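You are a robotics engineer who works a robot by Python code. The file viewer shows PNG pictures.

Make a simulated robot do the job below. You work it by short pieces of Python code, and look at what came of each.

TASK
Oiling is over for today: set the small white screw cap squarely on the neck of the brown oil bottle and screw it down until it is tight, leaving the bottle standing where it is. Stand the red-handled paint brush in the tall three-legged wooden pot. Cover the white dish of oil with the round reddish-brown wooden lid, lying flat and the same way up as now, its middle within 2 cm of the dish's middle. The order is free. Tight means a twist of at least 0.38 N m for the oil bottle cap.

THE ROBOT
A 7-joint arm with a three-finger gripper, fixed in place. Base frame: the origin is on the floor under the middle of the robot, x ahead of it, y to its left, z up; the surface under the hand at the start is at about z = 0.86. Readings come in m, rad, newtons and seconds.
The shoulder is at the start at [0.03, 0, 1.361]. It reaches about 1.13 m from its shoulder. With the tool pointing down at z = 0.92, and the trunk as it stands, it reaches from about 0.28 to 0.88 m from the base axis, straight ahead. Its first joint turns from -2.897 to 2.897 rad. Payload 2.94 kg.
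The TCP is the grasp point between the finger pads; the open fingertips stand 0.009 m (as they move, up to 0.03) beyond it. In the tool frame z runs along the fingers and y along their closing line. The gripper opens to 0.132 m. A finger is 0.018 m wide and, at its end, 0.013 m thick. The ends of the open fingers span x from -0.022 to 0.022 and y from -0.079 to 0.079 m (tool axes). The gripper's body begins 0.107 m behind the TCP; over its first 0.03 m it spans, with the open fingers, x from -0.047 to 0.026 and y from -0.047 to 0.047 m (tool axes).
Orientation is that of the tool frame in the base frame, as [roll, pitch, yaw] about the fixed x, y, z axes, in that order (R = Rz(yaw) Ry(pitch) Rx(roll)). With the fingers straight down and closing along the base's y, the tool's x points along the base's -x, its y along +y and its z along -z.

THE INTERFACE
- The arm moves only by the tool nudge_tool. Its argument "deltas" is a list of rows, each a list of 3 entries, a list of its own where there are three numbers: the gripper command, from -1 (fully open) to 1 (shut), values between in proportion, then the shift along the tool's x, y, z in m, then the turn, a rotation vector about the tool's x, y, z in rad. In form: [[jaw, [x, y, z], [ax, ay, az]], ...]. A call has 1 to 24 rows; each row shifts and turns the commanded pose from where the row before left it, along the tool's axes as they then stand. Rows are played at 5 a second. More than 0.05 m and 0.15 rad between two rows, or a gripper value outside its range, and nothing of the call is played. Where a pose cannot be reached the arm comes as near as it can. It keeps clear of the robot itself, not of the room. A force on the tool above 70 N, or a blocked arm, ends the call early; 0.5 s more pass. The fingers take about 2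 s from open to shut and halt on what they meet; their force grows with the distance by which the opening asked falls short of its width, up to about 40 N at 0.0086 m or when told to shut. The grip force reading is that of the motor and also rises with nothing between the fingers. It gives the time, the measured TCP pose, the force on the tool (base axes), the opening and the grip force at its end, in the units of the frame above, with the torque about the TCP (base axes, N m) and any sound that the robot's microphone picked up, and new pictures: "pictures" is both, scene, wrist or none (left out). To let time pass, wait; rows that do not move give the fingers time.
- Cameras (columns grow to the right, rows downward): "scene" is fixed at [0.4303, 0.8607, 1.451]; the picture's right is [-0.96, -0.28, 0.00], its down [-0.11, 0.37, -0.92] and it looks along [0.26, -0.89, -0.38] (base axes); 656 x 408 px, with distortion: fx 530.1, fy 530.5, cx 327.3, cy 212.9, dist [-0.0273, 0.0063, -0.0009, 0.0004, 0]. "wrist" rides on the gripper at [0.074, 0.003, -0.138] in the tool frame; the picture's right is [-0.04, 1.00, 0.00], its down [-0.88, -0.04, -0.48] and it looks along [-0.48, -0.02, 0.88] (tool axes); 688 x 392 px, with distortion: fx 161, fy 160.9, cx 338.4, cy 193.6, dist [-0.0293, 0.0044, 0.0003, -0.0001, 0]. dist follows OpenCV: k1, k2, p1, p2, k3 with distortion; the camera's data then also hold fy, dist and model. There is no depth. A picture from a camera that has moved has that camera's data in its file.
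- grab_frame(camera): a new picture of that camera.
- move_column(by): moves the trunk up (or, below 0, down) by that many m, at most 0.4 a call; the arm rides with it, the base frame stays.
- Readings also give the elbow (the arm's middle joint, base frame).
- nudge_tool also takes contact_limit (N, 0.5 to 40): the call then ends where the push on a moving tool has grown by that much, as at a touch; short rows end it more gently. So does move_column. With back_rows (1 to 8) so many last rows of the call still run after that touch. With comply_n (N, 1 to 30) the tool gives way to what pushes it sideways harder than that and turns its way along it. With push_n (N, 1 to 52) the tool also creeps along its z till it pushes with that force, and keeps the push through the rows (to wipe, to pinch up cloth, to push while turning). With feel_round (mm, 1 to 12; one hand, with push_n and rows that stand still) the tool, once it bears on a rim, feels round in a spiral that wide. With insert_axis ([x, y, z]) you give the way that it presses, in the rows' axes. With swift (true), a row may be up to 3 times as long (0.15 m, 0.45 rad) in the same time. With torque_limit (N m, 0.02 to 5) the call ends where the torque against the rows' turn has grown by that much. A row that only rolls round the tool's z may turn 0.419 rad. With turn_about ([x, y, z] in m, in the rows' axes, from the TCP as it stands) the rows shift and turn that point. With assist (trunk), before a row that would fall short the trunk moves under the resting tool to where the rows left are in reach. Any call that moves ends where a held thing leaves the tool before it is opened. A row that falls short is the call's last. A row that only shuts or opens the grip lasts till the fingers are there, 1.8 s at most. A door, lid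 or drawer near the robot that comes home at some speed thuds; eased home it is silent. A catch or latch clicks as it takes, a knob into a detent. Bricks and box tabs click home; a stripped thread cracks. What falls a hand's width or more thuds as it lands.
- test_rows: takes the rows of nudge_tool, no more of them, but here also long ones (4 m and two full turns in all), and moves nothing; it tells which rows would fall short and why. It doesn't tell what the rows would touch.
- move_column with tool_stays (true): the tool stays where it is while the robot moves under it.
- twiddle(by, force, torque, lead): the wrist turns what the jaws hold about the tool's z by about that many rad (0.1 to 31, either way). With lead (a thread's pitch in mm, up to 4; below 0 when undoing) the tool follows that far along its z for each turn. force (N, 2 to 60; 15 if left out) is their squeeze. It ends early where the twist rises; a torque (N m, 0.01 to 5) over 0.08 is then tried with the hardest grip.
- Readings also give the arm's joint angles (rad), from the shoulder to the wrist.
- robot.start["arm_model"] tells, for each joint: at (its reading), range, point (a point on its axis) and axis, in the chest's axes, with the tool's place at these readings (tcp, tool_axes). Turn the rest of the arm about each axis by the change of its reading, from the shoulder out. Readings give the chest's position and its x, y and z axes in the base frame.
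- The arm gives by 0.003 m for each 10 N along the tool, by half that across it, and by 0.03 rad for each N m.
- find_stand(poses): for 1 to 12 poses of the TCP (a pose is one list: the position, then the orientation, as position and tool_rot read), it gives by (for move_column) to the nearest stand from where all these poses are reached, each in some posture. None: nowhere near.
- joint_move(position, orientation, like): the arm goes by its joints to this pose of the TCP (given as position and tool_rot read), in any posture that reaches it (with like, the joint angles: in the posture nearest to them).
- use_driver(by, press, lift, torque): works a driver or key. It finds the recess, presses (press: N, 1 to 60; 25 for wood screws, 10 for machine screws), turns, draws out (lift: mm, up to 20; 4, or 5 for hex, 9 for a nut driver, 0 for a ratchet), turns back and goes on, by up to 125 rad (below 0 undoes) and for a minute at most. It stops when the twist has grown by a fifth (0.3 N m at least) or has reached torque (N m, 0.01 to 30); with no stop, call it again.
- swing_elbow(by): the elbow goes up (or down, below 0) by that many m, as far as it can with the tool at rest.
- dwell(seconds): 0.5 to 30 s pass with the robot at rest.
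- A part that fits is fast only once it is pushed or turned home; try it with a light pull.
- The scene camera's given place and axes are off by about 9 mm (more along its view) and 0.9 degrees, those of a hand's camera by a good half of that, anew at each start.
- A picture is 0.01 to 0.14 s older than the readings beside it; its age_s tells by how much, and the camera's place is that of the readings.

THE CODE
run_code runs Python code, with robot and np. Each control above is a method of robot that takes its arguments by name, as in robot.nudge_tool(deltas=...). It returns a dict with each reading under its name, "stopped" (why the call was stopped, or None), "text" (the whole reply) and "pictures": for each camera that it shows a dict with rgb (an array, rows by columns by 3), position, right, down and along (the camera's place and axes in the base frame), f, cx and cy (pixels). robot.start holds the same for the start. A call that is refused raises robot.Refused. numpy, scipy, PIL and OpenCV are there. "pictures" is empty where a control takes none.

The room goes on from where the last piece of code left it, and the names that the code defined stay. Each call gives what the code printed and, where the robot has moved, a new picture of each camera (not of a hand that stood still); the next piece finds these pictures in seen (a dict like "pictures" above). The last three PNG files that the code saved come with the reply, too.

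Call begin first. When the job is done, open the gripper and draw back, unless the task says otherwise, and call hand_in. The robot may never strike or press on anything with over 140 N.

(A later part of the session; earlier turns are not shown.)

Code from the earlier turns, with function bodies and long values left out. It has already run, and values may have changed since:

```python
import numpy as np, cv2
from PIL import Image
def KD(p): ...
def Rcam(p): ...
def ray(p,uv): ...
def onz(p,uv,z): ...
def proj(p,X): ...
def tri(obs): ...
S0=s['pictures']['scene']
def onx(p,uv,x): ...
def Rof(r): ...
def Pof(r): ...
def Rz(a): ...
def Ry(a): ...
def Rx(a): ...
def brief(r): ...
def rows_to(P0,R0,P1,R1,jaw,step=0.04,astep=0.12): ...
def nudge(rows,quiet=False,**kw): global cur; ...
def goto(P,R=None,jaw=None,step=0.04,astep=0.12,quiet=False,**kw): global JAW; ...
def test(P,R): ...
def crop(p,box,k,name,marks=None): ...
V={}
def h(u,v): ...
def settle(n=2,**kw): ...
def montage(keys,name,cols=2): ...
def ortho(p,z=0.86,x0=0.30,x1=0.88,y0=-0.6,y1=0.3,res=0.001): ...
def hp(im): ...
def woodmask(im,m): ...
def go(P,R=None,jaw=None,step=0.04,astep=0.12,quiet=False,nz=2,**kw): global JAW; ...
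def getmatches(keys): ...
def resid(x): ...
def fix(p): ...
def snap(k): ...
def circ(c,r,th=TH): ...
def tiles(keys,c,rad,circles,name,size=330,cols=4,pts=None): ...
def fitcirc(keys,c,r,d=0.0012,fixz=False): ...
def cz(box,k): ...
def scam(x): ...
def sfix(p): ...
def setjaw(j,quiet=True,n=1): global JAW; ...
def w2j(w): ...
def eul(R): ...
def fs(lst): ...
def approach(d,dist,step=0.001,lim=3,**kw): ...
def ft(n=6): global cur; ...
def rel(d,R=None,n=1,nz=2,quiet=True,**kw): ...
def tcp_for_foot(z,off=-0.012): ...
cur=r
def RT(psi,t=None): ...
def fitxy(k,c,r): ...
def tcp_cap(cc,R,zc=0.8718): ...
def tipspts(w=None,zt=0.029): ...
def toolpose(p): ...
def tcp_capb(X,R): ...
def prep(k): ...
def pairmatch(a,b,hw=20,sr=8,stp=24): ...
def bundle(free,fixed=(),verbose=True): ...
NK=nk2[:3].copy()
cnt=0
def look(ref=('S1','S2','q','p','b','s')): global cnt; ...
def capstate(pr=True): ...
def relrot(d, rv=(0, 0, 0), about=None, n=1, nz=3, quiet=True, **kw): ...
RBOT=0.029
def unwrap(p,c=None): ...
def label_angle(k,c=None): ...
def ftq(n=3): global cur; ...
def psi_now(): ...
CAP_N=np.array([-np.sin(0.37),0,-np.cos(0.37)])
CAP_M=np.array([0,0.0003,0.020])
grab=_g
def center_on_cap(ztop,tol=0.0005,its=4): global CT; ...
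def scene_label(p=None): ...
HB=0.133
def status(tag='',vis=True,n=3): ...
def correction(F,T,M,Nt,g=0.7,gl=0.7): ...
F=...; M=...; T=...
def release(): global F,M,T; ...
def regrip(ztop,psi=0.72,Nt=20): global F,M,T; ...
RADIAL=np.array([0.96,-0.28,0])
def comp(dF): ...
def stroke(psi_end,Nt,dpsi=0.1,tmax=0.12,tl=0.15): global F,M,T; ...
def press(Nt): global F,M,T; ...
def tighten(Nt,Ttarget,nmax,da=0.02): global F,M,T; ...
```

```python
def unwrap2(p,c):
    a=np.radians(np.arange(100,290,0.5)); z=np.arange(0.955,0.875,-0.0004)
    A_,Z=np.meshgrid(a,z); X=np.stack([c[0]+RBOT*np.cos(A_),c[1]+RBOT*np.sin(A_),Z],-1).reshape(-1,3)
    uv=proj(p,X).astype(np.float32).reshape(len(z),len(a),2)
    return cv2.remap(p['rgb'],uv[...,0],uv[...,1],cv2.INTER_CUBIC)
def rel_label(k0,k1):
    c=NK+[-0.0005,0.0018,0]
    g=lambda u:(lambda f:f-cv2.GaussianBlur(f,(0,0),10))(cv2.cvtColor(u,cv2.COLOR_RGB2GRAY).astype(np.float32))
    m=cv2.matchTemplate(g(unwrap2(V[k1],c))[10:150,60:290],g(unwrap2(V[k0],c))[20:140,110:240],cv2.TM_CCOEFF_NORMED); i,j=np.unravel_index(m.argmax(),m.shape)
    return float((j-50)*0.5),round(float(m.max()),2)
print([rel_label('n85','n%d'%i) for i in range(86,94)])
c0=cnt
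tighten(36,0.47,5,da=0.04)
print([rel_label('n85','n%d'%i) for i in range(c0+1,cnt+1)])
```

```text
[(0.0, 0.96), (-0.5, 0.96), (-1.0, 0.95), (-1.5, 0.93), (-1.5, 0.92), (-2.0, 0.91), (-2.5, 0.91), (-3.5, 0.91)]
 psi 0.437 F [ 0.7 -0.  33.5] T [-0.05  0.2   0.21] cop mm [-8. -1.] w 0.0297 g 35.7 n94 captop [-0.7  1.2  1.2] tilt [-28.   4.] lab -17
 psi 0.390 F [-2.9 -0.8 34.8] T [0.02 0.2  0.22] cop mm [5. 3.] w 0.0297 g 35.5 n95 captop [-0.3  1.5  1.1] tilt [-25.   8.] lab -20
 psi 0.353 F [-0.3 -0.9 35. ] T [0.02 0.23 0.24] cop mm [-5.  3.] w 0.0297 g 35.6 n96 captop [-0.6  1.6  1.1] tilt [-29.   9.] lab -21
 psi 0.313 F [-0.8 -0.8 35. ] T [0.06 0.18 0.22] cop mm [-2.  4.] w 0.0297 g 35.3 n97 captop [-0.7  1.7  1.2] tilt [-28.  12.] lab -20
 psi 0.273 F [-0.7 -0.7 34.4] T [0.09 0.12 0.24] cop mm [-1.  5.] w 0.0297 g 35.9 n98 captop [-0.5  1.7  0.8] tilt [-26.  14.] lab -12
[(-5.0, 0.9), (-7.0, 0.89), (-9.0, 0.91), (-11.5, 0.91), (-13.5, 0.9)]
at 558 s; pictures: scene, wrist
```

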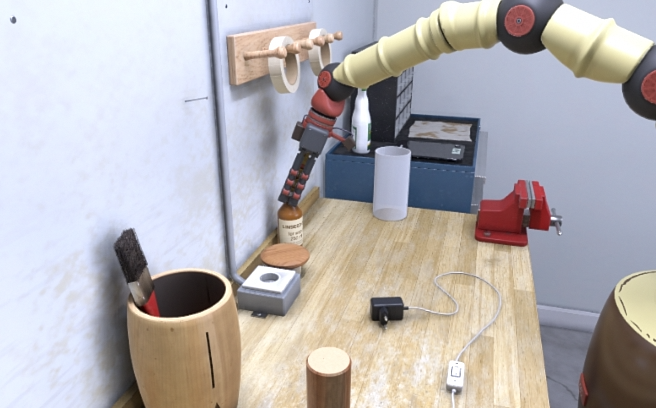

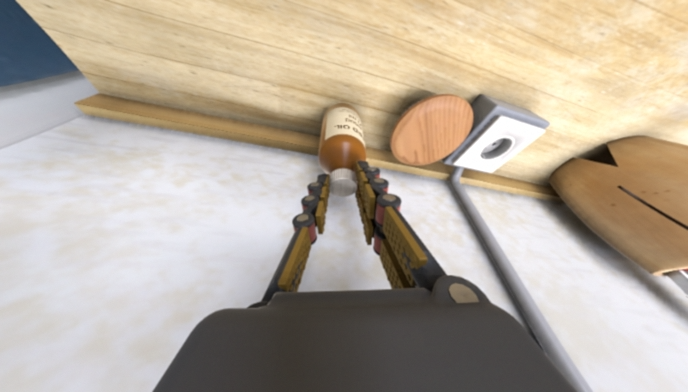

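```python
for i in range(4):
    F,T=ftq(6); print(np.round(F,1),np.round(T,3))
k,P,R=look(); print(rel_label('n98',k))
tiles([k,sfix(grab('scene'))],NK+[0,0,-0.03],0.06,[],'a.png',size=650,cols=2)
```

```text
[-0.6 -0.6 34.4] [0.091 0.113 0.104]
[-0.8 -0.3 34.4] [0.071 0.113 0.039]
[-0.5 -0.3 34.4] [0.074 0.115 0.021]
[-0.6 -0.2 34.3] [0.066 0.116 0.009]
(-1.0, 0.98)
at 570 s; pictures: scene, wrist, a.png
```

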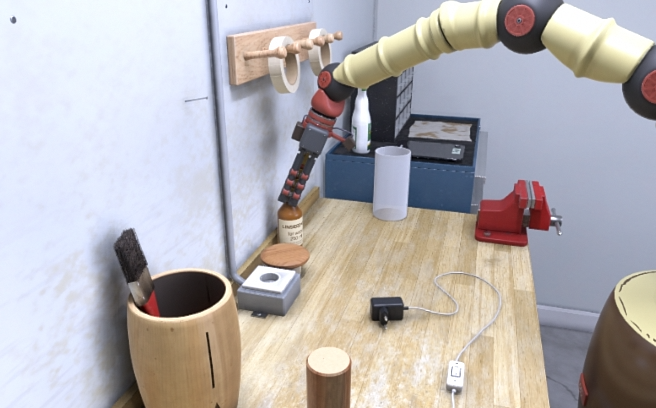

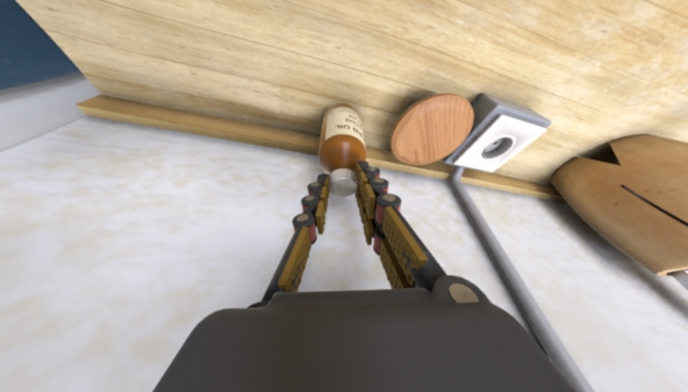

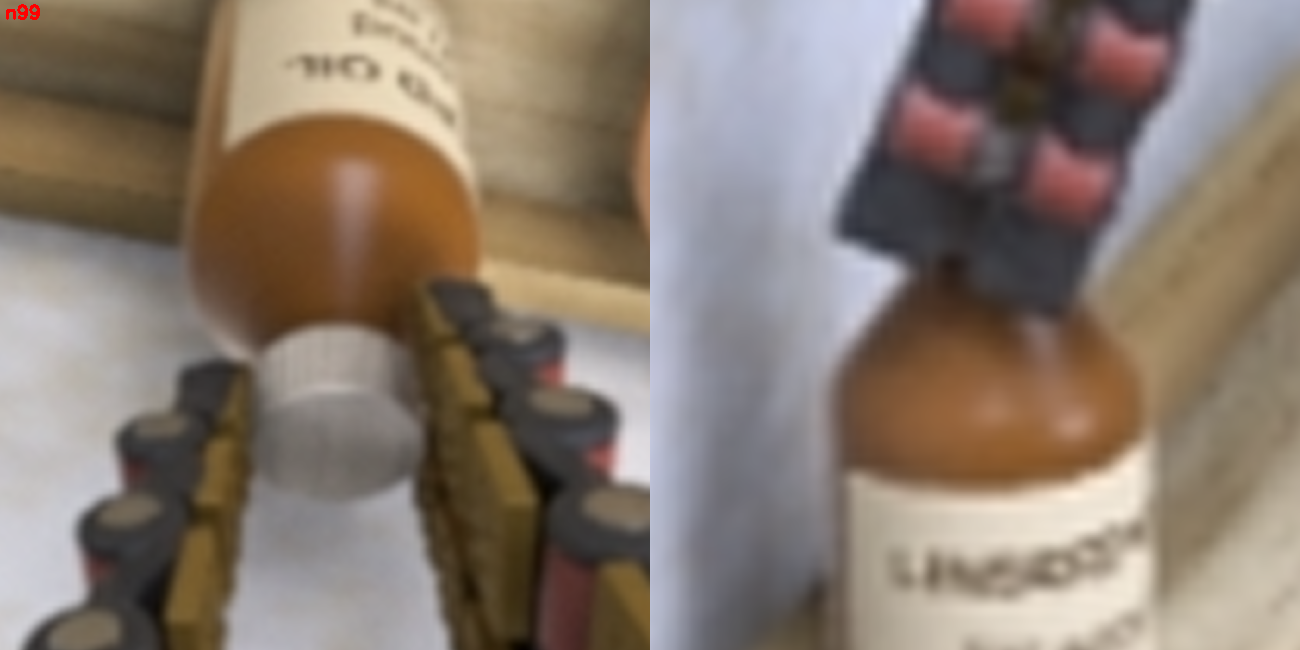

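```python
def unload(Nt):
    global F,T,M
    F,T=ftq(2); M=T+np.cross([0,0,HB],F)
    for i in range(9):
        if F[2]<Nt+2 and np.linalg.norm(F[:2])<1.5: break
        relrot(correction(F,T,M,max(F[2]-9,Nt),g=1.0,gl=0.8),n=2,nz=1); F,T=ftq(2); M=T+np.cross([0,0,HB],F)
    F,T,M=status('unloaded',n=2)
unload(4)
while psi_now()<0.73:
    relrot(correction(F,T,M,4),[0,0,min(0.1,0.75-psi_now())],CAP_M,n=4,nz=0); tz=cur['wrist_torque'][2]
    F,T,M=status('back Tz %.2f'%tz,n=1)
print(rel_label('n85','n%d'%cnt))
ims=[cv2.resize(p['rgb'][185:255,265:315],None,fx=8,fy=8,interpolation=cv2.INTER_CUBIC) for p in (S0,grab('scene'))]
Image.fromarray(np.hstack(ims)).save('a.png')
```

```text
unloaded psi 0.268 F [ 0.5 -0.3  3.5] T [-0.07 -0.2   0.02] cop mm [21. -5.] w 0.0297 g 36.0 n100 captop [-0.2  1.6  0.9] tilt [-8. 13.] lab -7
back Tz -0.08 psi 0.367 F [ 0.4 -0.3  4.2] T [-0.15 -0.15 -0.06] cop mm [ 14. -17.] w 0.0297 g 35.7 n101 captop [-0.2  1.4  1. ] tilt [-9.  9.] lab -21
back Tz -0.09 psi 0.468 F [ 1.  -0.8  5.4] T [ 0.02 -0.16 -0.05] cop mm [ 2. 15.] w 0.0297 g 35.4 n102 captop [-0.1  1.5  1.1] tilt [-12.  11.] lab -16
back Tz -0.02 psi 0.568 F [ 0.8 -0.8  4.2] T [-0.04 -0.14 -0.05] cop mm [5. 9.] w 0.0297 g 35.3 n103 captop [-0.2  0.8  0.9] tilt [-11.  10.] lab -9
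back Tz -0.06 psi 0.664 F [ 0.8 -1.5  6. ] T [-0.01 -0.09 -0.04] cop mm [-2. 22.] w 0.0297 g 35.6 n104 captop [0.3 1.3 1. ] tilt [-11.  11.] lab -5
back Tz -0.02 psi 0.750 F [-0.1 -0.3  4.8] T [-0.04 -0.17 -0.01] cop mm [24.  0.] w 0.0297 g 35.4 n105 captop [-0.3  1.9  1.1] tilt [-11.   8.] lab -0
(13.0, 0.93)
at 595 s; pictures: scene, wrist, a.png
```

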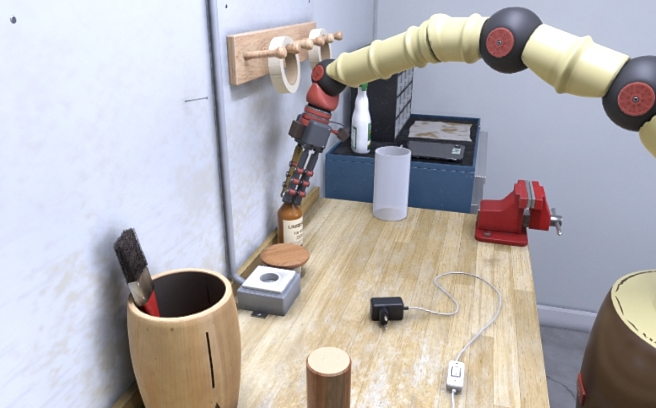

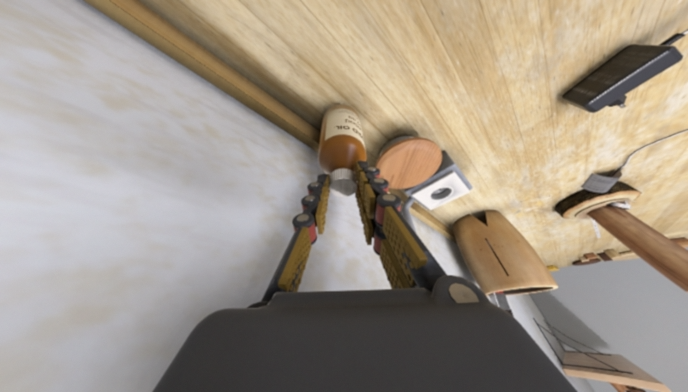

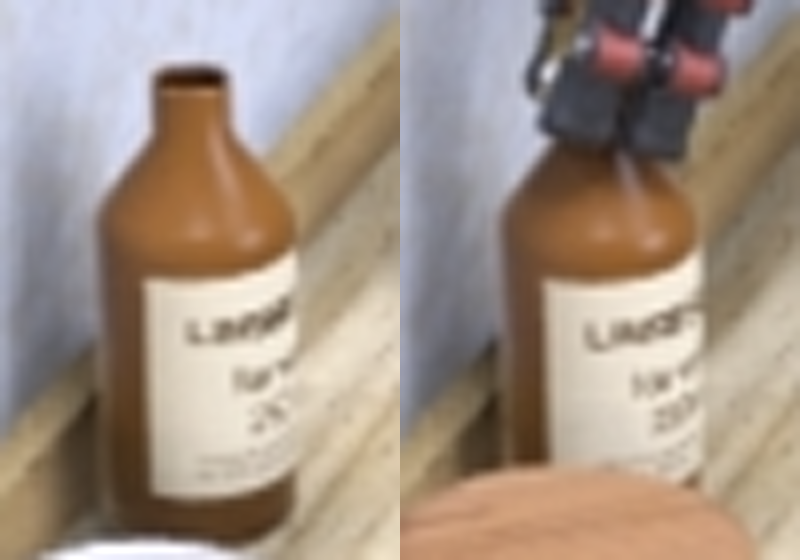

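```python
release()
CAP_M=np.array([0,0.0003,0.021]); CAP_B=CAP_M-0.007*CAP_N; CAP_T=CAP_M+0.007*CAP_N
k,P,R=look(); CT=NK+[0,0.0018,0.002]
CT=fitxy(k,CT,0.015)
tiles([k,sfix(grab('scene'))],CT,0.04,[(CT,0.015)],'a.png',size=600,cols=2)
regrip(NK[2]+0.002,psi=0.65,Nt=20)
press(49); kA='n%d'%cnt
r=relrot([0,0,0],[0,0,-0.12],CAP_M,n=3,nz=0); brief(r)
for i in range(3): r=robot.dwell(seconds=0.5); cur=r; print(r['t'],r['wrist_force'],r['wrist_torque'])
F,T,M=status('after',n=1); print(rel_label(kA,'n%d'%cnt))
```

```text
unloaded psi 0.748 F [-0.   0.2  0.6] T [ 0.01 -0.12  0.01] cop mm [35. -2.] w 0.0297 g 35.9 n106 captop [-0.9  1.   1.2] tilt [-11.   6.] lab 2
 center n108 cap [-1.7  1.2  2. ] err [-1.3 -1.5  2.2] tilt [-10.   2.]
 center n109 cap [-1.7  1.4  2. ] err [ 0.6  0.4 -0.3] tilt [-1.  3.]
 center n110 cap [-1.6  1.3  2. ] err [-0.5 -0.5 -0.3] tilt [-1.  4.]
 center n111 cap [-1.7  1.3  2. ] err [ 0.3  0.2 -0.2] tilt [-1.  3.]
hard psi 0.652 F [ 0.5 -0.   0. ] T [-0.03 -0.01  0.01] cop mm [-19.  -8.] w 0.0299 g 36.8 n112 captop [-2.1  0.8  2.1] tilt [2. 1.] lab 4
pressed psi 0.652 F [-1.   1.1 18.2] T [-0.    0.21 -0.  ] cop mm [-4. -7.] w 0.0299 g 36.8 n113 captop [-1.9  0.7  1.9] tilt [-4. -0.] lab 3
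pressed psi 0.650 F [-0.7 -0.4 47.1] T [0.08 0.24 0.02] cop mm [-3.  3.] w 0.0299 g 36.3 n114 captop [-2.2  0.7  1.6] tilt [-29.   0.] lab 3
t 631.3 p [0.8363, -0.246, 1.0178] rot [-3.12, 0.399, -2.587] F [-0.7, -1.2, 47.5] T [0.26, -0.04, 0.44] w 0.0299 g 37.0 stop None
    ["joints allow a turn about the tool's z of: [4.014, -1.92]"]
631.8 [-0.3, -0.8, 47.6] [0.24, -0.03, 0.35]
632.3 [0.0, -0.8, 47.9] [0.25, -0.01, 0.3]
632.8 [0.0, 0.2, 46.8] [0.29, -0.03, 0.27]
after psi 0.540 F [-0.6 -0.6 47.5] T [0.07 0.3  0.22] cop mm [-4.  3.] w 0.0299 g 36.4 n115 captop [-2.1  0.6  1.2] tilt [-33.   1.] lab 1
(-1.0, 0.93)
at 633 s; pictures: scene, wrist, a.png
```

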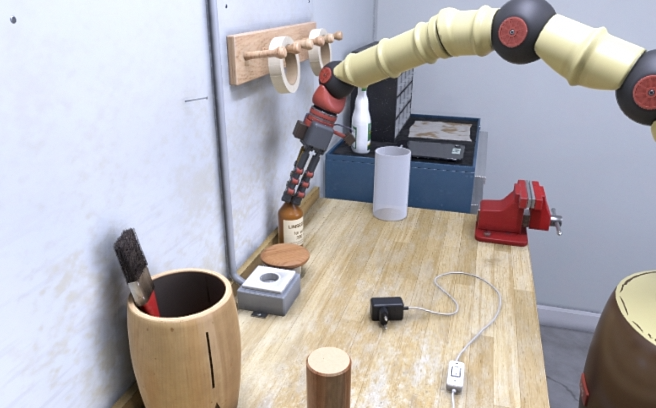

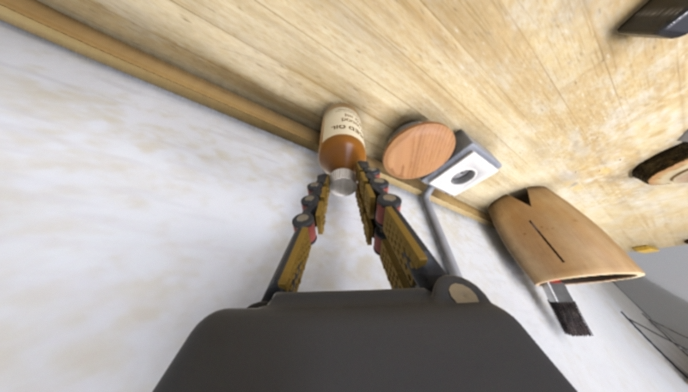

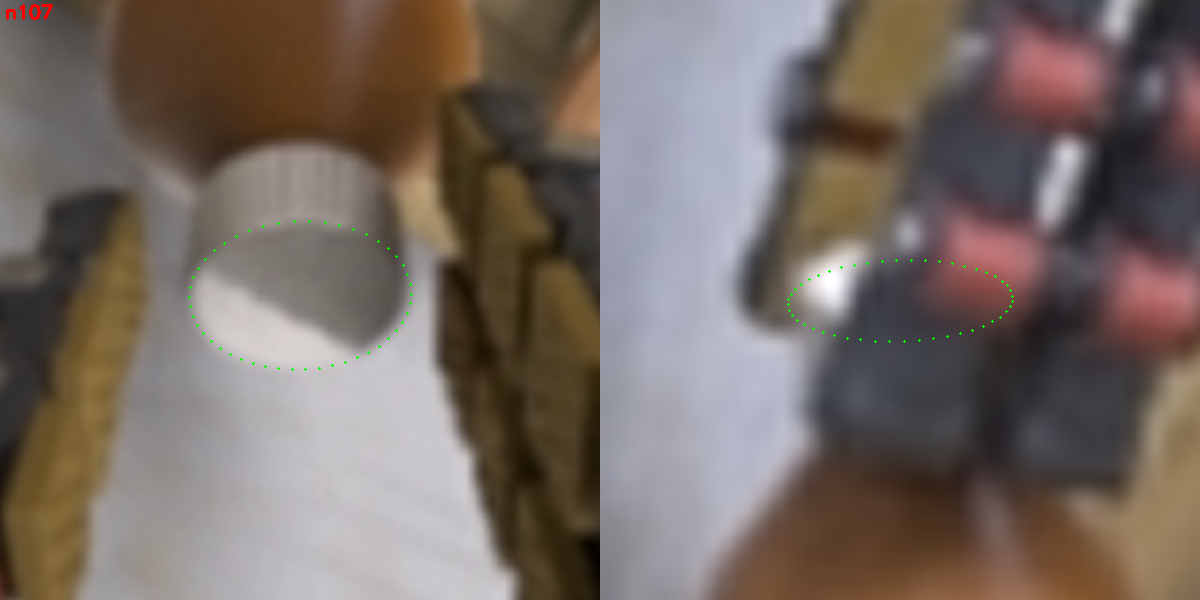

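```python
kA='n%d'%cnt
r=relrot([0,0,0],[0,0,-0.12],CAP_M,n=3,nz=0); brief(r)
for i in range(2): r=robot.dwell(seconds=0.5); cur=r; print(r['t'],r['wrist_force'],r['wrist_torque'])
F,T,M=status('after',n=1); print(rel_label(kA,'n%d'%cnt))
k='n%d'%cnt
tiles([k,sfix(grab('scene'))],CT,0.04,[],'a.png',size=600,cols=2)
```

```text
t 634.4 p [0.8358, -0.2453, 1.0177] rot [-3.123, 0.395, -2.707] F [-0.5, -0.2, 46.9] T [0.29, -0.11, 0.39] w 0.0299 g 37.0 stop None
    ["joints allow a turn about the tool's z of: [3.84, -1.92]"]
634.9 [-0.5, 0.3, 47.7] [0.29, -0.13, 0.33]
635.4 [-0.5, -0.3, 46.8] [0.28, -0.13, 0.26]
after psi 0.420 F [-0.8 -0.6 46.8] T [0.15 0.21 0.24] cop mm [-2.  5.] w 0.0299 g 36.6 n116 captop [-2.3  0.5  1.4] tilt [-31.   7.] lab -4
(-6.0, 0.99)
at 636 s; pictures: scene, wrist, a.png
```

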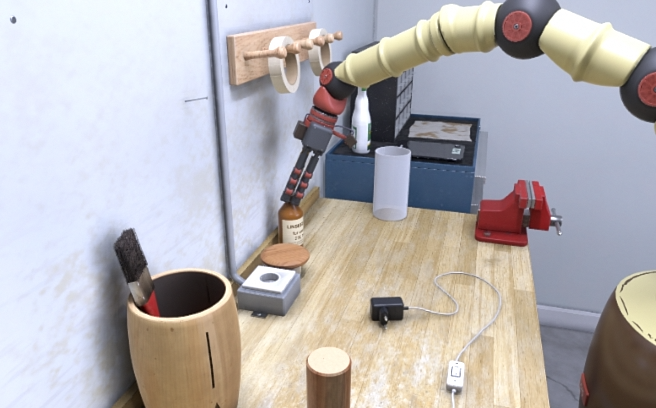

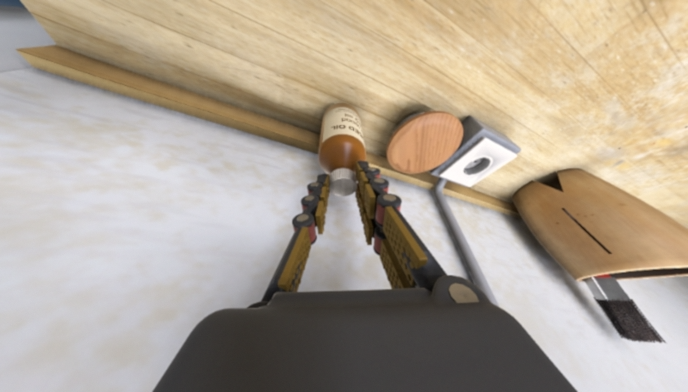

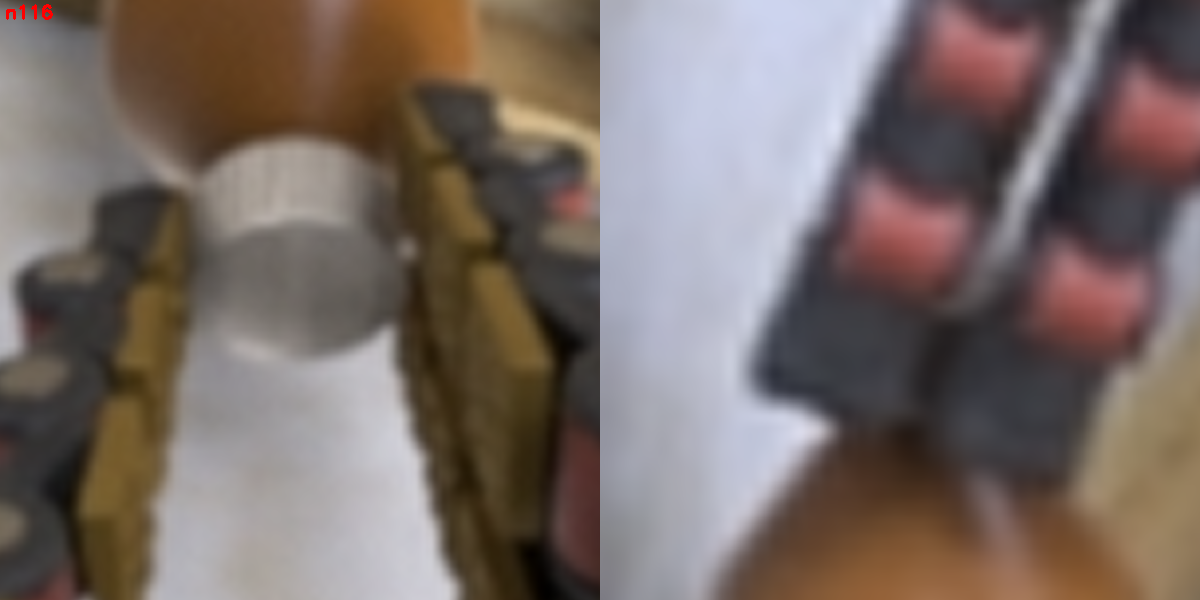

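```python
press(61); kA='n%d'%cnt
r=relrot([0,0,0],[0,0,-0.13],CAP_M,n=3,nz=0); brief(r)
for i in range(2): r=robot.dwell(seconds=0.5); cur=r; print(r['t'],r['wrist_force'],r['wrist_torque'])
F,T,M=status('after',n=1); print(rel_label(kA,'n%d'%cnt))
k='n%d'%cnt
tiles([k,sfix(grab('scene'))],CT,0.04,[],'a.png',size=600,cols=2)
```

```text
pressed psi 0.411 F [ 1.   0.4 59.8] T [ 0.16  0.16 -0.01] cop mm [-5.  2.] w 0.0291 g 34.8 n117 captop [-3.1 -0.  -5.6] tilt [-50.   8.] lab -4
t 649.7 p [0.8339, -0.2447, 1.0099] rot [-3.116, 0.409, -2.83] F [-1.4, -1.5, 59.5] T [0.56, -0.13, 0.47] w 0.0291 g 35.0 stop None
    ["joints allow a turn about the tool's z of: [3.84, -2.094]"]
650.2 [-1.6, -1.9, 60.0] [0.6, -0.13, 0.32]
650.7 [-2.6, -1.9, 60.8] [0.51, -0.1, 0.28]
after psi 0.293 F [-2.1 -2.3 60.5] T [0.45 0.33 0.24] cop mm [-1. 12.] w 0.0291 g 34.4 n118 captop [-4.1 -0.  -6.3] tilt [-45.  13.] lab -6
(-4.5, 0.95)
at 651 s; pictures: scene, wrist, a.png
```

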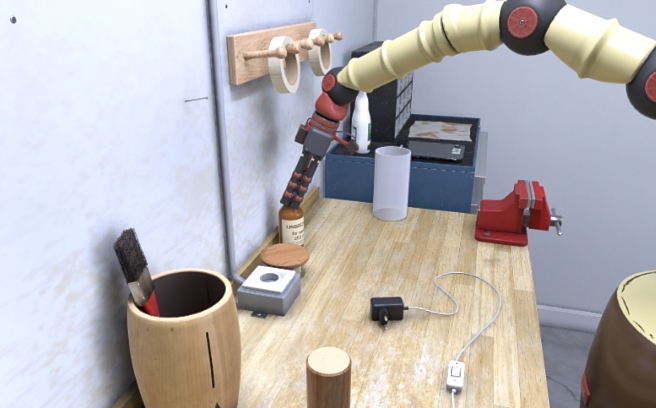

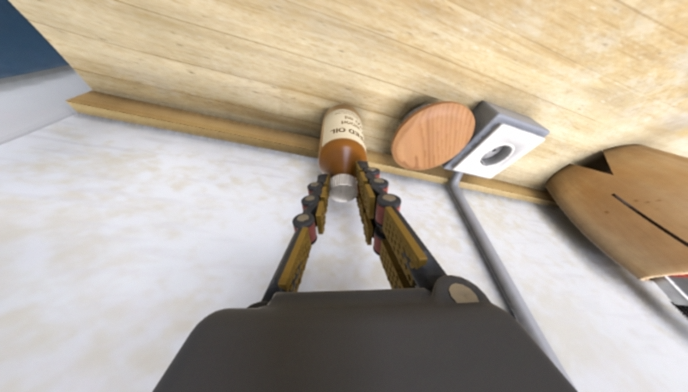

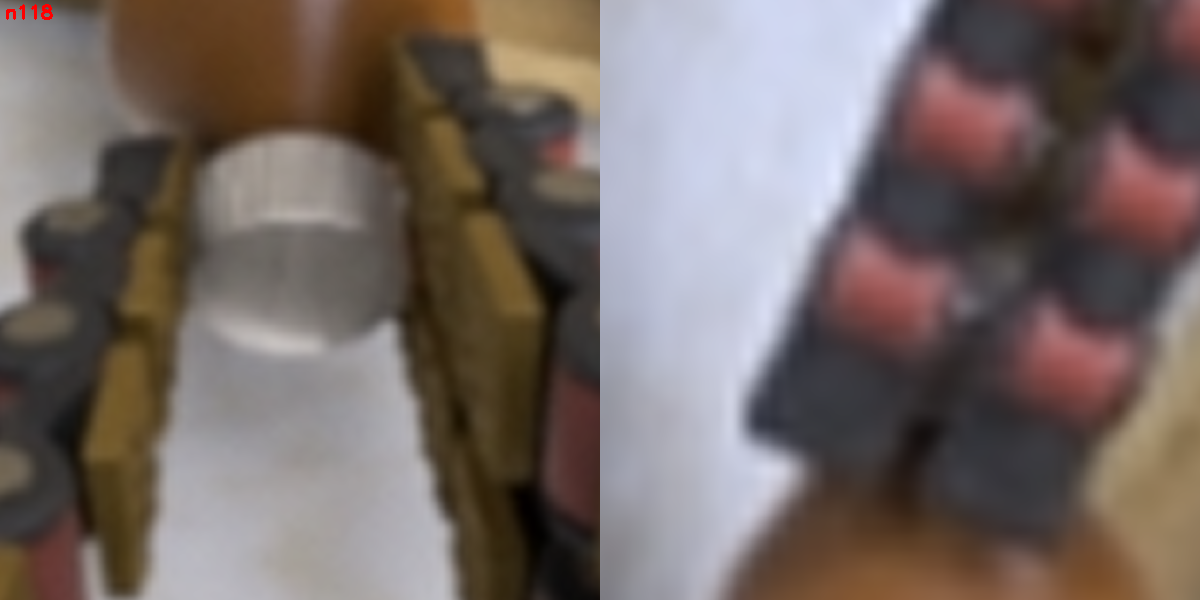

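```python
unload(3); release()
relrot([0,0,0.008],n=4,contact_limit=3)
k,P,R=look(); CT=fitxy(k,NK+[-0.002,0.0005,0.002],0.015); print((CT-NK)*1000)
k=center_on_cap(NK[2]+0.002,its=5)
tiles([k,sfix(grab('scene'))],CT,0.04,[(CT,0.015)],'a.png',size=600,cols=2)
setjaw(w2j(0.034),n=1); setjaw(w2j(0.027),n=2); setjaw(1.0,n=2); F,T,M=status('hard',n=2)
press(5)
while psi_now()<0.66:
    relrot(correction(F,T,M,4),[0,0,min(0.1,0.68-psi_now())],CAP_M,n=4,nz=0); tz=cur['wrist_torque'][2]
    F,T,M=status('back Tz %.2f'%tz,n=1)
```

```text
unloaded psi 0.286 F [-1.   1.6 17.9] T [ 0.11 -0.2   0.01] cop mm [16. -5.] w 0.0291 g 34.7 n119 captop [-2.7 -1.1 -6.3] tilt [-21.  12.] lab -8
unloaded psi 0.288 F [ 0.9 -0.1  2.6] T [-0.   -0.18 -0.05] cop mm [10.  2.] w 0.0291 g 34.5 n120 captop [-4.2 -0.8 -6.5] tilt [-6. 15.] lab -4
[-4.4709 -0.6493  2.    ]
 center n122 cap [-4.5 -0.6  2. ] err [0.1 0.9 2.3] tilt [ 1. 16.]
 center n123 cap [-4.7 -1.2  2. ] err [ 0.1 -0.3  0.1] tilt [-2.  3.]
hard psi 0.286 F [ 0.1 -0.6  0.4] T [-0.02 -0.01 -0.02] cop mm [-1. 18.] w 0.0295 g 36.3 n124 captop [-4.5 -0.3  2.1] tilt [1. 2.] lab -3
pressed psi 0.286 F [-0.3  0.1  3.7] T [-0.03  0.01 -0.02] cop mm [ 4. -8.] w 0.0295 g 36.7 n125 captop [-4.5 -0.5  2. ] tilt [1. 1.] lab -4
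back Tz -0.06 psi 0.382 F [-0.2 -0.5  6.4] T [-0.04  0.02 -0.03] cop mm [1. 3.] w 0.0295 g 36.8 n126 captop [-4.7 -0.6  2.1] tilt [-0.  2.] lab 0
back Tz -0.05 psi 0.485 F [-0.2 -0.4  4.1] T [-0.02 -0.02 -0.04] cop mm [7. 5.] w 0.0295 g 36.9 n127 captop [-4.4 -0.5  2.2] tilt [-1.  2.] lab 4
back Tz -0.06 psi 0.584 F [-1.   0.7  4.8] T [-0.04  0.04 -0.07] cop mm [ 11. -17.] w 0.0295 g 36.6 n128 captop [-5.1  0.1  2.2] tilt [-0. -0.] lab 12
back Tz -0.03 psi 0.683 F [-0.1  0.2  4.1] T [-0.05  0.02  0.01] cop mm [ -0. -11.] w 0.0295 g 36.3 n129 captop [-4.8 -0.4  2. ] tilt [-0.  1.] lab 18
at 698 s; pictures: scene, wrist, a.png
```

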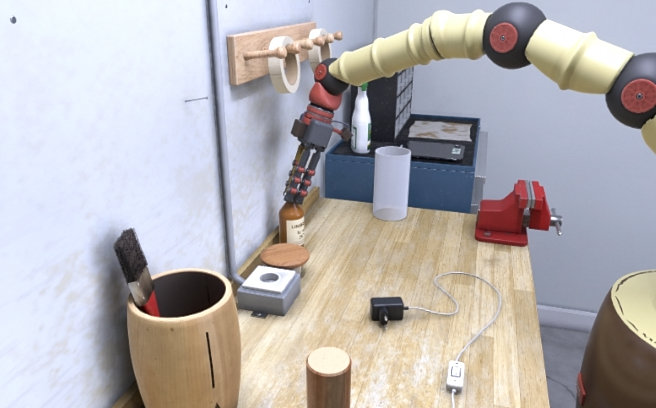

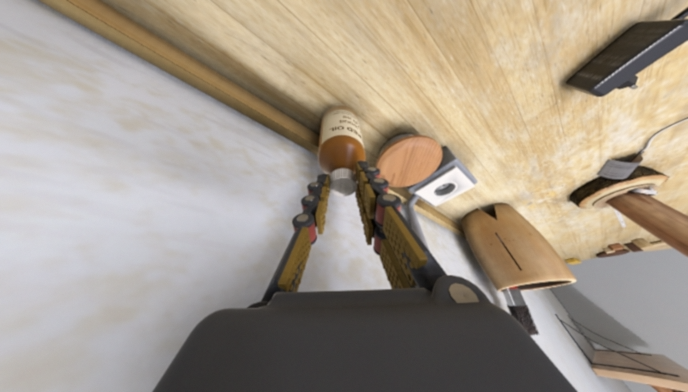

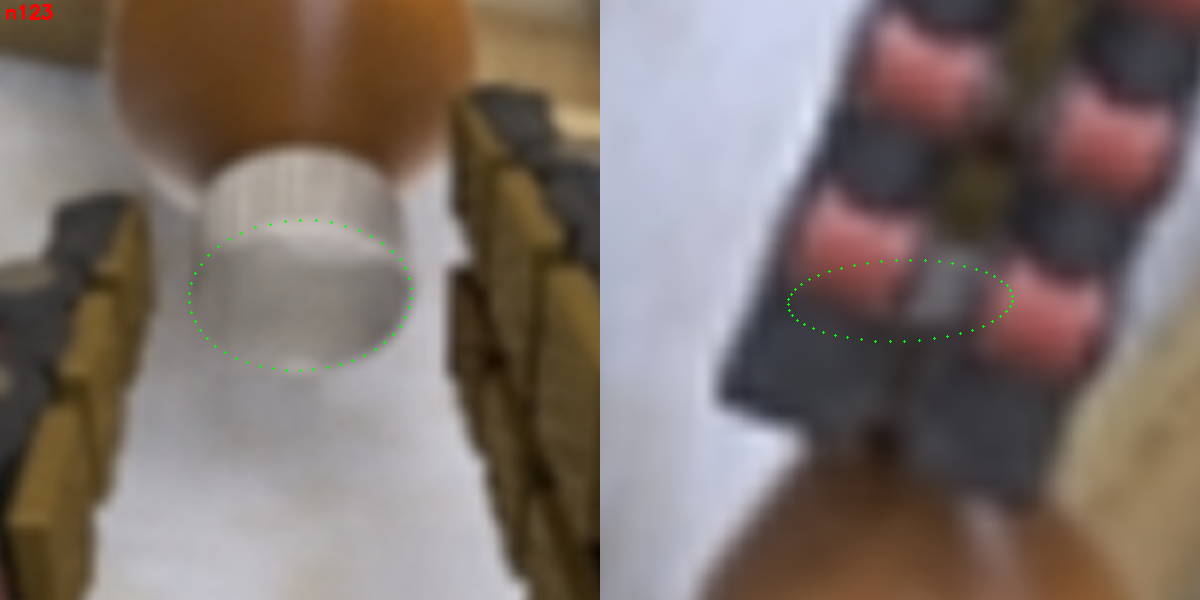

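```python
def press2(Nt,up=8):
    global F,T,M
    F,T=ftq(2); M=T+np.cross([0,0,HB],F)
    for i in range(14):
        n=Rof(cur)@CAP_N; Nn=float(np.clip(Nt,F[2]-up,F[2]+up))
        rv=np.cross(n,[0,0,1])*0.7+np.cross(-RADIAL*0.0005*(Nn-F[2]),[0,0,1])
        relrot(correction(F,T,M,Nn,g=0.95,gl=0.8),rv,CAP_M,n=2,nz=1); F,T=ftq(2); M=T+np.cross([0,0,HB],F)
        print('  ',np.round(F,1),np.round(T,2),np.round((Rof(cur)@CAP_N)[:2]*1000),cur['position'][2])
        if abs(F[2]-Nt)<2.5 and np.linalg.norm(M[:2])/(F[2]+3)<0.008: break
    F,T,M=status('pressed',n=2)
press2(53); kA='n%d'%cnt
```

```text
[0.7 0.6 8.7] [-0.01  0.06 -0.01] [1. 0.] 1.0189
   [ 0.4 -0.2 12.9] [-0.    0.04 -0.  ] [-0.  2.] 1.019
   [-0.6 -0.2 17.2] [-0.07  0.06  0.02] [1. 2.] 1.0189
   [ 1.2  0.3 21.1] [-0.06 -0.01 -0.01] [ 2. -1.] 1.0189
   [ 0.7 -0.5 25.4] [-0.09  0.02  0.01] [-2. -1.] 1.0189
   [ 1.5  1.  29.7] [-0.03 -0.03  0.02] [ 2. -1.] 1.0189
   [ 0.8  0.  33.8] [-0.04  0.04  0.01] [1. 0.] 1.0188
   [-2.  -0.2 39. ] [-0.1  -0.04  0.03] [ 2. -4.] 1.0188
   [ 1.  -0.4 42.6] [-0.09  0.02  0.04] [-1. -2.] 1.0188
   [ 0.8 -0.3 44.9] [-0.1   0.02  0.02] [-3. -2.] 1.0188
   [ 2.1 -1.4 50. ] [-0.06 -0.05  0.01] [ 2. -3.] 1.0186
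   [ 1.5 -0.2 51.1] [-0.03 -0.04  0.01] [ 3. -4.] 1.0186
pressed psi 0.681 F [ 1.  -0.2 50.8] T [-0.05 -0.05 -0.  ] cop mm [-1. -1.] w 0.0295 g 36.8 n130 captop [-5.1 -0.4  1.6] tilt [ 3. -3.] lab 18
at 721 s; pictures: scene, wrist
```

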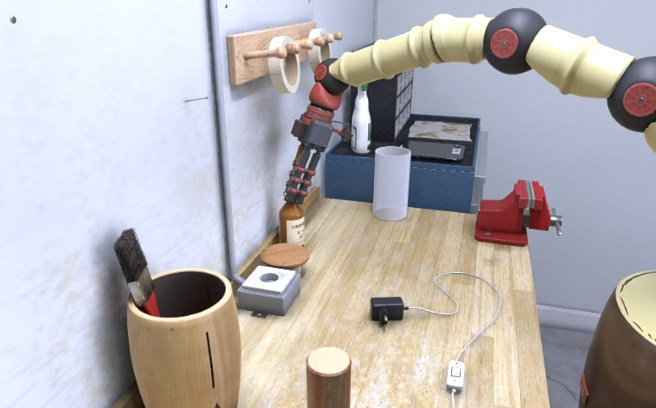

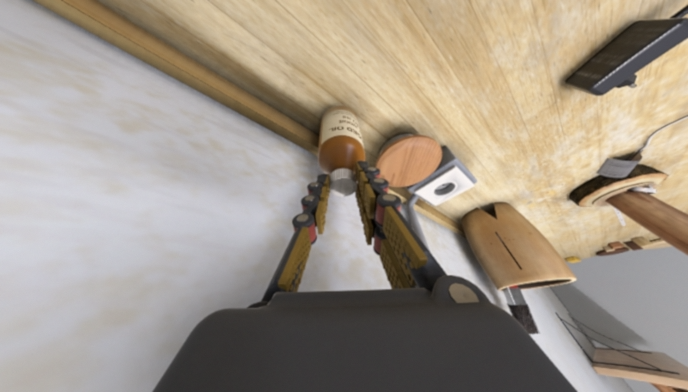

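```python
press2(58); kA='n%d'%cnt
r=relrot([0,0,0],[0,0,-0.12],CAP_M,n=3,nz=0); brief(r)
for i in range(2): r=robot.dwell(seconds=0.5); cur=r; print(r['t'],r['position'],r['wrist_force'],r['wrist_torque'])
F,T,M=status('after',n=1); print(rel_label(kA,'n%d'%cnt))
k='n%d'%cnt
tiles([k,sfix(grab('scene'))],CT,0.04,[],'a.png',size=600,cols=2)
```

```text
[ 1.3  0.2 53.6] [-0.03  0.02  0.03] [ 1. -3.] 1.0186
   [ 2.5 -1.1 53.1] [-0.08 -0.13 -0.02] [-4.  5.] 1.0153
   [ 2.9 -0.9 53.4] [-0.11 -0.11  0.  ] [1. 4.] 1.0139
   [ 2.4 -0.8 54.7] [-0.1  -0.16 -0.05] [4. 4.] 1.0126
   [ 1.4 -1.1 54.7] [-0.13 -0.17 -0.09] [ 3. -2.] 1.0112
   [ 2.6 -1.6 55. ] [-0.13 -0.14 -0.03] [ 0. -0.] 1.0112
   [ 2.7 -0.6 54. ] [-0.09 -0.07 -0.05] [ 5. -3.] 1.009
   [ 3.  -0.5 55.3] [-0.09 -0.02  0.01] [ 2. -3.] 1.0089
   [ 1.7 -2.1 56.7] [-0.1   0.01 -0.02] [ 5. -0.] 1.0089
pressed psi 0.680 F [ 1.6 -2.3 56.7] T [-0.09  0.02 -0.02] cop mm [-4.  4.] w 0.0292 g 35.8 n131 captop [-5.8  0.  -7.4] tilt [4. 0.] lab 19
t 739.1 p [0.8326, -0.2477, 1.0085] rot [3.138, 0.36, -2.568] F [0.8, -2.0, 55.3] T [0.2, -0.33, 0.4] w 0.0292 g 36.0 stop None
    ["joints allow a turn about the tool's z of: [4.014, -1.92]"]
739.6 [0.8327, -0.2477, 1.0085] [0.9, -2.3, 55.7] [0.2, -0.28, 0.36]
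740.1 [0.8325, -0.2477, 1.0085] [0.3, -2.7, 56.2] [0.15, -0.22, 0.26]
after psi 0.568 F [ 0.9 -1.4 55.8] T [-0.    0.19  0.2 ] cop mm [-5.  3.] w 0.0292 g 35.2 n132 captop [-6.9 -0.1 -7.7] tilt [6. 1.] lab 16
(-4.0, 0.95)
at 741 s; pictures: scene, wrist, a.png
```

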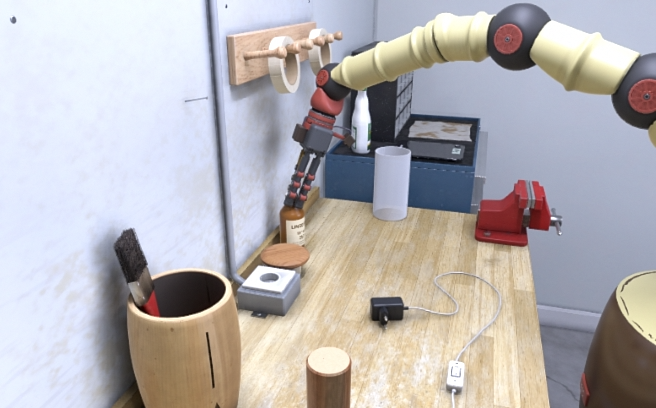

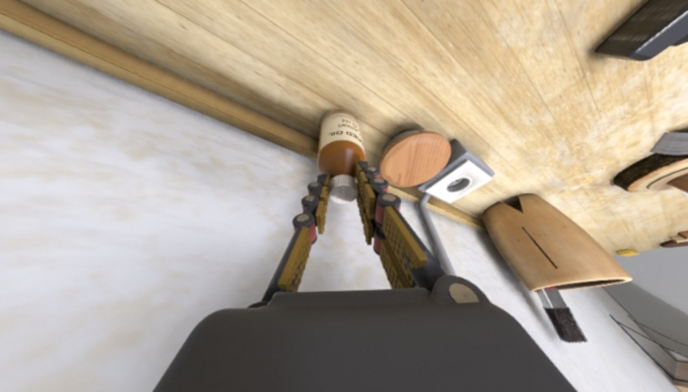

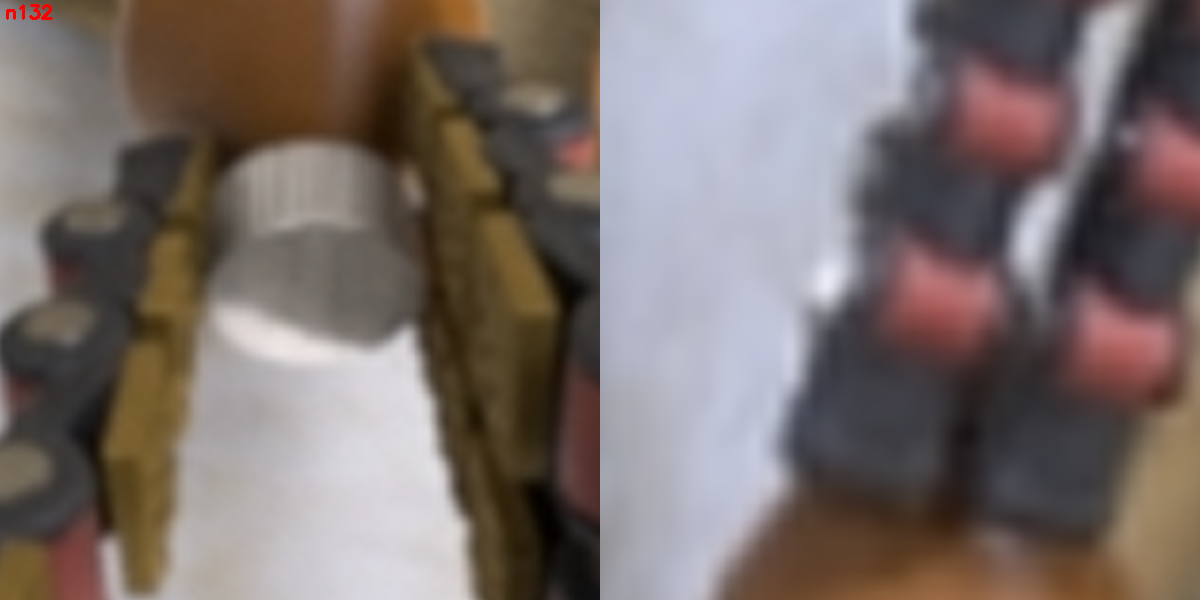

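```python
def unload2(Nt):
    global F,T,M
    F,T=ftq(2); M=T+np.cross([0,0,HB],F)
    for i in range(22):
        if F[2]<Nt+1.5 and np.linalg.norm(F[:2])<1.5: break
        n=Rof(cur)@CAP_N; Nn=max(F[2]-8,Nt)
        rv=np.cross(n,[0,0,1])*0.7+np.cross(-RADIAL*0.0003*(Nn-F[2]),[0,0,1])
        relrot(correction(F,T,M,Nn,g=1.0,gl=0.8),rv,CAP_M,n=2,nz=1); F,T=ftq(2); M=T+np.cross([0,0,HB],F)
    F,T,M=status('unloaded',n=2)
unload2(0.5); setjaw(w2j(0.042),n=2)
relrot([0,0,0.009],n=4,contact_limit=3)
k,P,R=look(); CT=fitxy(k,NK+[-0.006,0.0,0.002],0.015); print((CT-NK)*1000)
relrot([0,0,0],[0,0,0.45-psi_now()],CAP_M,n=3)
k=center_on_cap(NK[2]+0.002,its=5)
setjaw(w2j(0.034),n=1); setjaw(w2j(0.027),n=2); setjaw(1.0,n=2); F,T,M=status('hard',n=2)
relrot([0,0,0.0008]); F,T,M=status('light',n=2)
e=NK-CT; e[2]=0
relrot(e,[0,0,0.2],CAP_M,n=12); F,T,M=status('shifted',n=2)
ims=[cv2.resize(p['rgb'][185:255,265:315],None,fx=8,fy=8,interpolation=cv2.INTER_CUBIC) for p in (S0,grab('scene'))]
Image.fromarray(np.hstack(ims)).save('a.png')
```

```text
unloaded psi 0.560 F [-0.6 -0.2  0.6] T [-0.03  0.1  -0.  ] cop mm [-7. -2.] w 0.0292 g 35.4 n133 captop [-3.4 -0.3 -7.5] tilt [-6.  4.] lab 7
[-0.917   0.2039  2.    ]
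 center n135 cap [-0.6  0.3  2. ] err [ 3.7 -0.   1. ] tilt [-13.   7.]
 center n136 cap [-0.8  0.4  2. ] err [ 0.5 -0.3  0.3] tilt [-4.  2.]
 center n137 cap [-0.5 -0.1  2. ] err [-0.6 -0.6  0.3] tilt [-4.  2.]
 center n138 cap [-0.6 -0.1  2. ] err [ 0.3 -0.3 -0.7] tilt [-5.  2.]
hard psi 0.451 F [-0.  -0.3  0.1] T [-0.02  0.02 -0.02] cop mm [-4.  4.] w 0.0291 g 37.1 n139 captop [-0.7  0.1  2.3] tilt [ 3. -2.] lab 4
light psi 0.452 F [ 0.  -0.1  0. ] T [ 0.   -0.    0.01] cop mm [1. 6.] w 0.0291 g 36.8 n140 captop [-0.5  0.7  2.9] tilt [ 5. -3.] lab 4
shifted psi 0.646 F [ 0.  -0.  -0.1] T [-0.01  0.01  0.01] cop mm [-5. -3.] w 0.0291 g 36.6 n141 captop [-0.2  0.8  3.2] tilt [6. 1.] lab 16
at 783 s; pictures: scene, wrist, a.png
```

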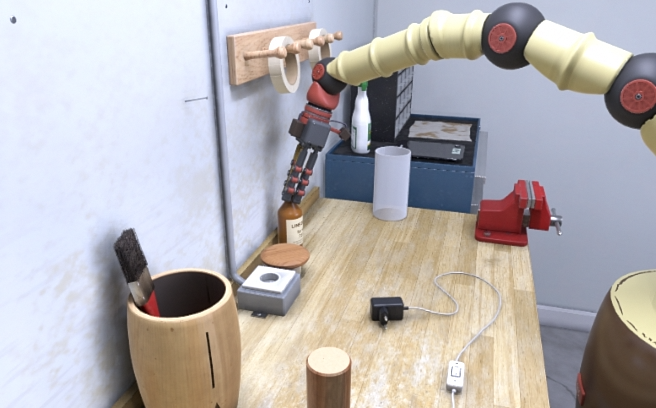

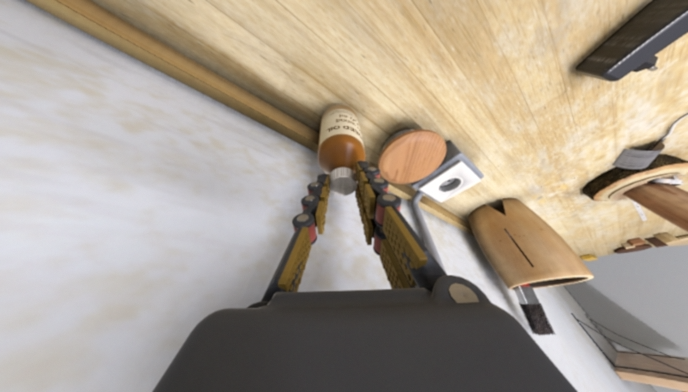

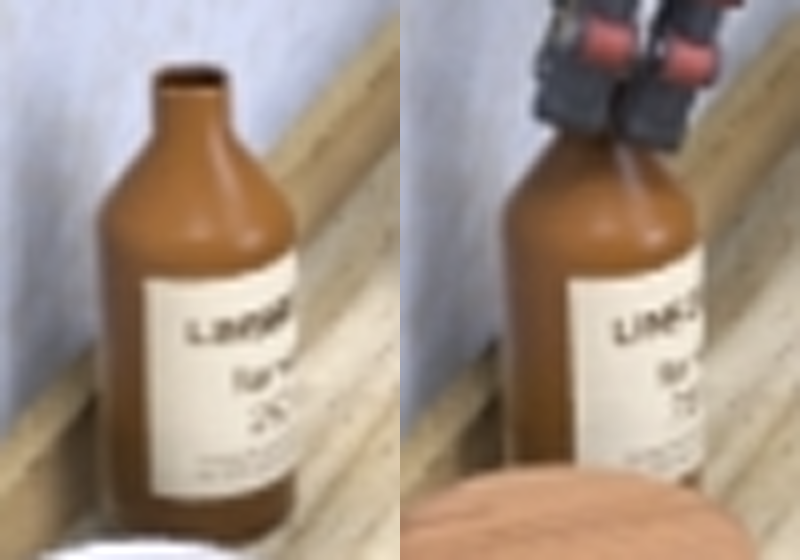

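```python
press2(48.3)
for j in range(2):
    kA='n%d'%cnt
    r=relrot([0,0,0],[0,0,-0.10],CAP_M,n=2,nz=0); brief(r)
    for i in range(2): r=robot.dwell(seconds=0.5); cur=r; print(r['t'],r['position'],r['wrist_force'],r['wrist_torque'])
    F,T,M=status('after',n=1); print(rel_label(kA,'n%d'%cnt))
k='n%d'%cnt
tiles([k,sfix(grab('scene'))],CT,0.04,[],'a.png',size=600,cols=2)
```

```text
[-0.7  0.9  2.2] [ 0.03 -0.01 -0.02] [ 7. -3.] 1.0195
   [-1.   0.6  8.5] [-0.01  0.11  0.03] [ 1. -1.] 1.0194
   [ 0.4  1.3 12.9] [ 0.    0.15 -0.04] [-5. -3.] 1.0178
   [ 0.4  0.  17. ] [ 0.01  0.13 -0.01] [ 0. -2.] 1.0178
   [-0.9 -0.2 20.9] [0.11 0.05 0.03] [2. 3.] 1.0178
   [-0.6  0.6 25. ] [-0.    0.05 -0.09] [ 3. -1.] 1.0178
   [ 1.  0. 29.] [ 0.02  0.1  -0.05] [ 1. -2.] 1.0177
   [ 0.2  0.4 33.3] [-0.01  0.12 -0.04] [-3. -1.] 1.0177
   [-0.8  0.3 38.2] [0.01 0.11 0.03] [-0. -1.] 1.0177
   [ 0.1  1.3 42.3] [ 0.01  0.12 -0.02] [-0. -1.] 1.0177
   [ 1.1 -0.3 45.6] [0.03 0.08 0.04] [2. 1.] 1.0177
   [ 0.8 -0.1 46.8] [0.02 0.08 0.02] [2. 1.] 1.0177
pressed psi 0.648 F [ 0.8 -0.1 46.9] T [0.03 0.09 0.01] cop mm [-4.  1.] w 0.0291 g 37.7 n142 captop [-1.5  0.6  2. ] tilt [0. 1.] lab 18
t 807.2 p [0.8371, -0.2463, 1.0176] rot [-3.14, 0.371, -2.578] F [1.7, -0.7, 46.3] T [0.16, -0.16, 0.41] w 0.0291 g 37.1 stop None
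    ["joints allow a turn about the tool's z of: [4.014, -1.92]"]
807.7 [0.8372, -0.2464, 1.0176] [0.0, -0.5, 47.1] [0.16, -0.11, 0.35]
808.2 [0.8372, -0.2464, 1.0176] [-0.1, 0.3, 45.8] [0.14, -0.12, 0.29]
after psi 0.557 F [ 0.2 -0.1 46.2] T [-0.06  0.17  0.22] cop mm [-4. -1.] w 0.0291 g 36.9 n143 captop [-1.5  0.3  2. ] tilt [-1. -0.] lab 14
(-4.0, 0.96)
t 809.6 p [0.8365, -0.2468, 1.0185] rot [-3.139, 0.368, -2.686] F [1.6, -1.5, 47.4] T [0.07, -0.23, 0.45] w 0.0291 g 37.4 stop None
    ["joints allow a turn about the tool's z of: [4.014, -1.92]"]
810.1 [0.8364, -0.2467, 1.0185] [0.7, -1.5, 46.9] [0.06, -0.26, 0.32]
810.6 [0.8364, -0.2467, 1.0185] [0.7, -2.2, 46.6] [0.11, -0.26, 0.27]
after psi 0.452 F [ 1.2 -2.  46. ] T [-0.05  0.08  0.27] cop mm [-5.  4.] w 0.0291 g 37.1 n144 captop [-2.  0.  2.] tilt [-0.  3.] lab 8
(-5.5, 0.98)
at 811 s; pictures: scene, wrist, a.png
```

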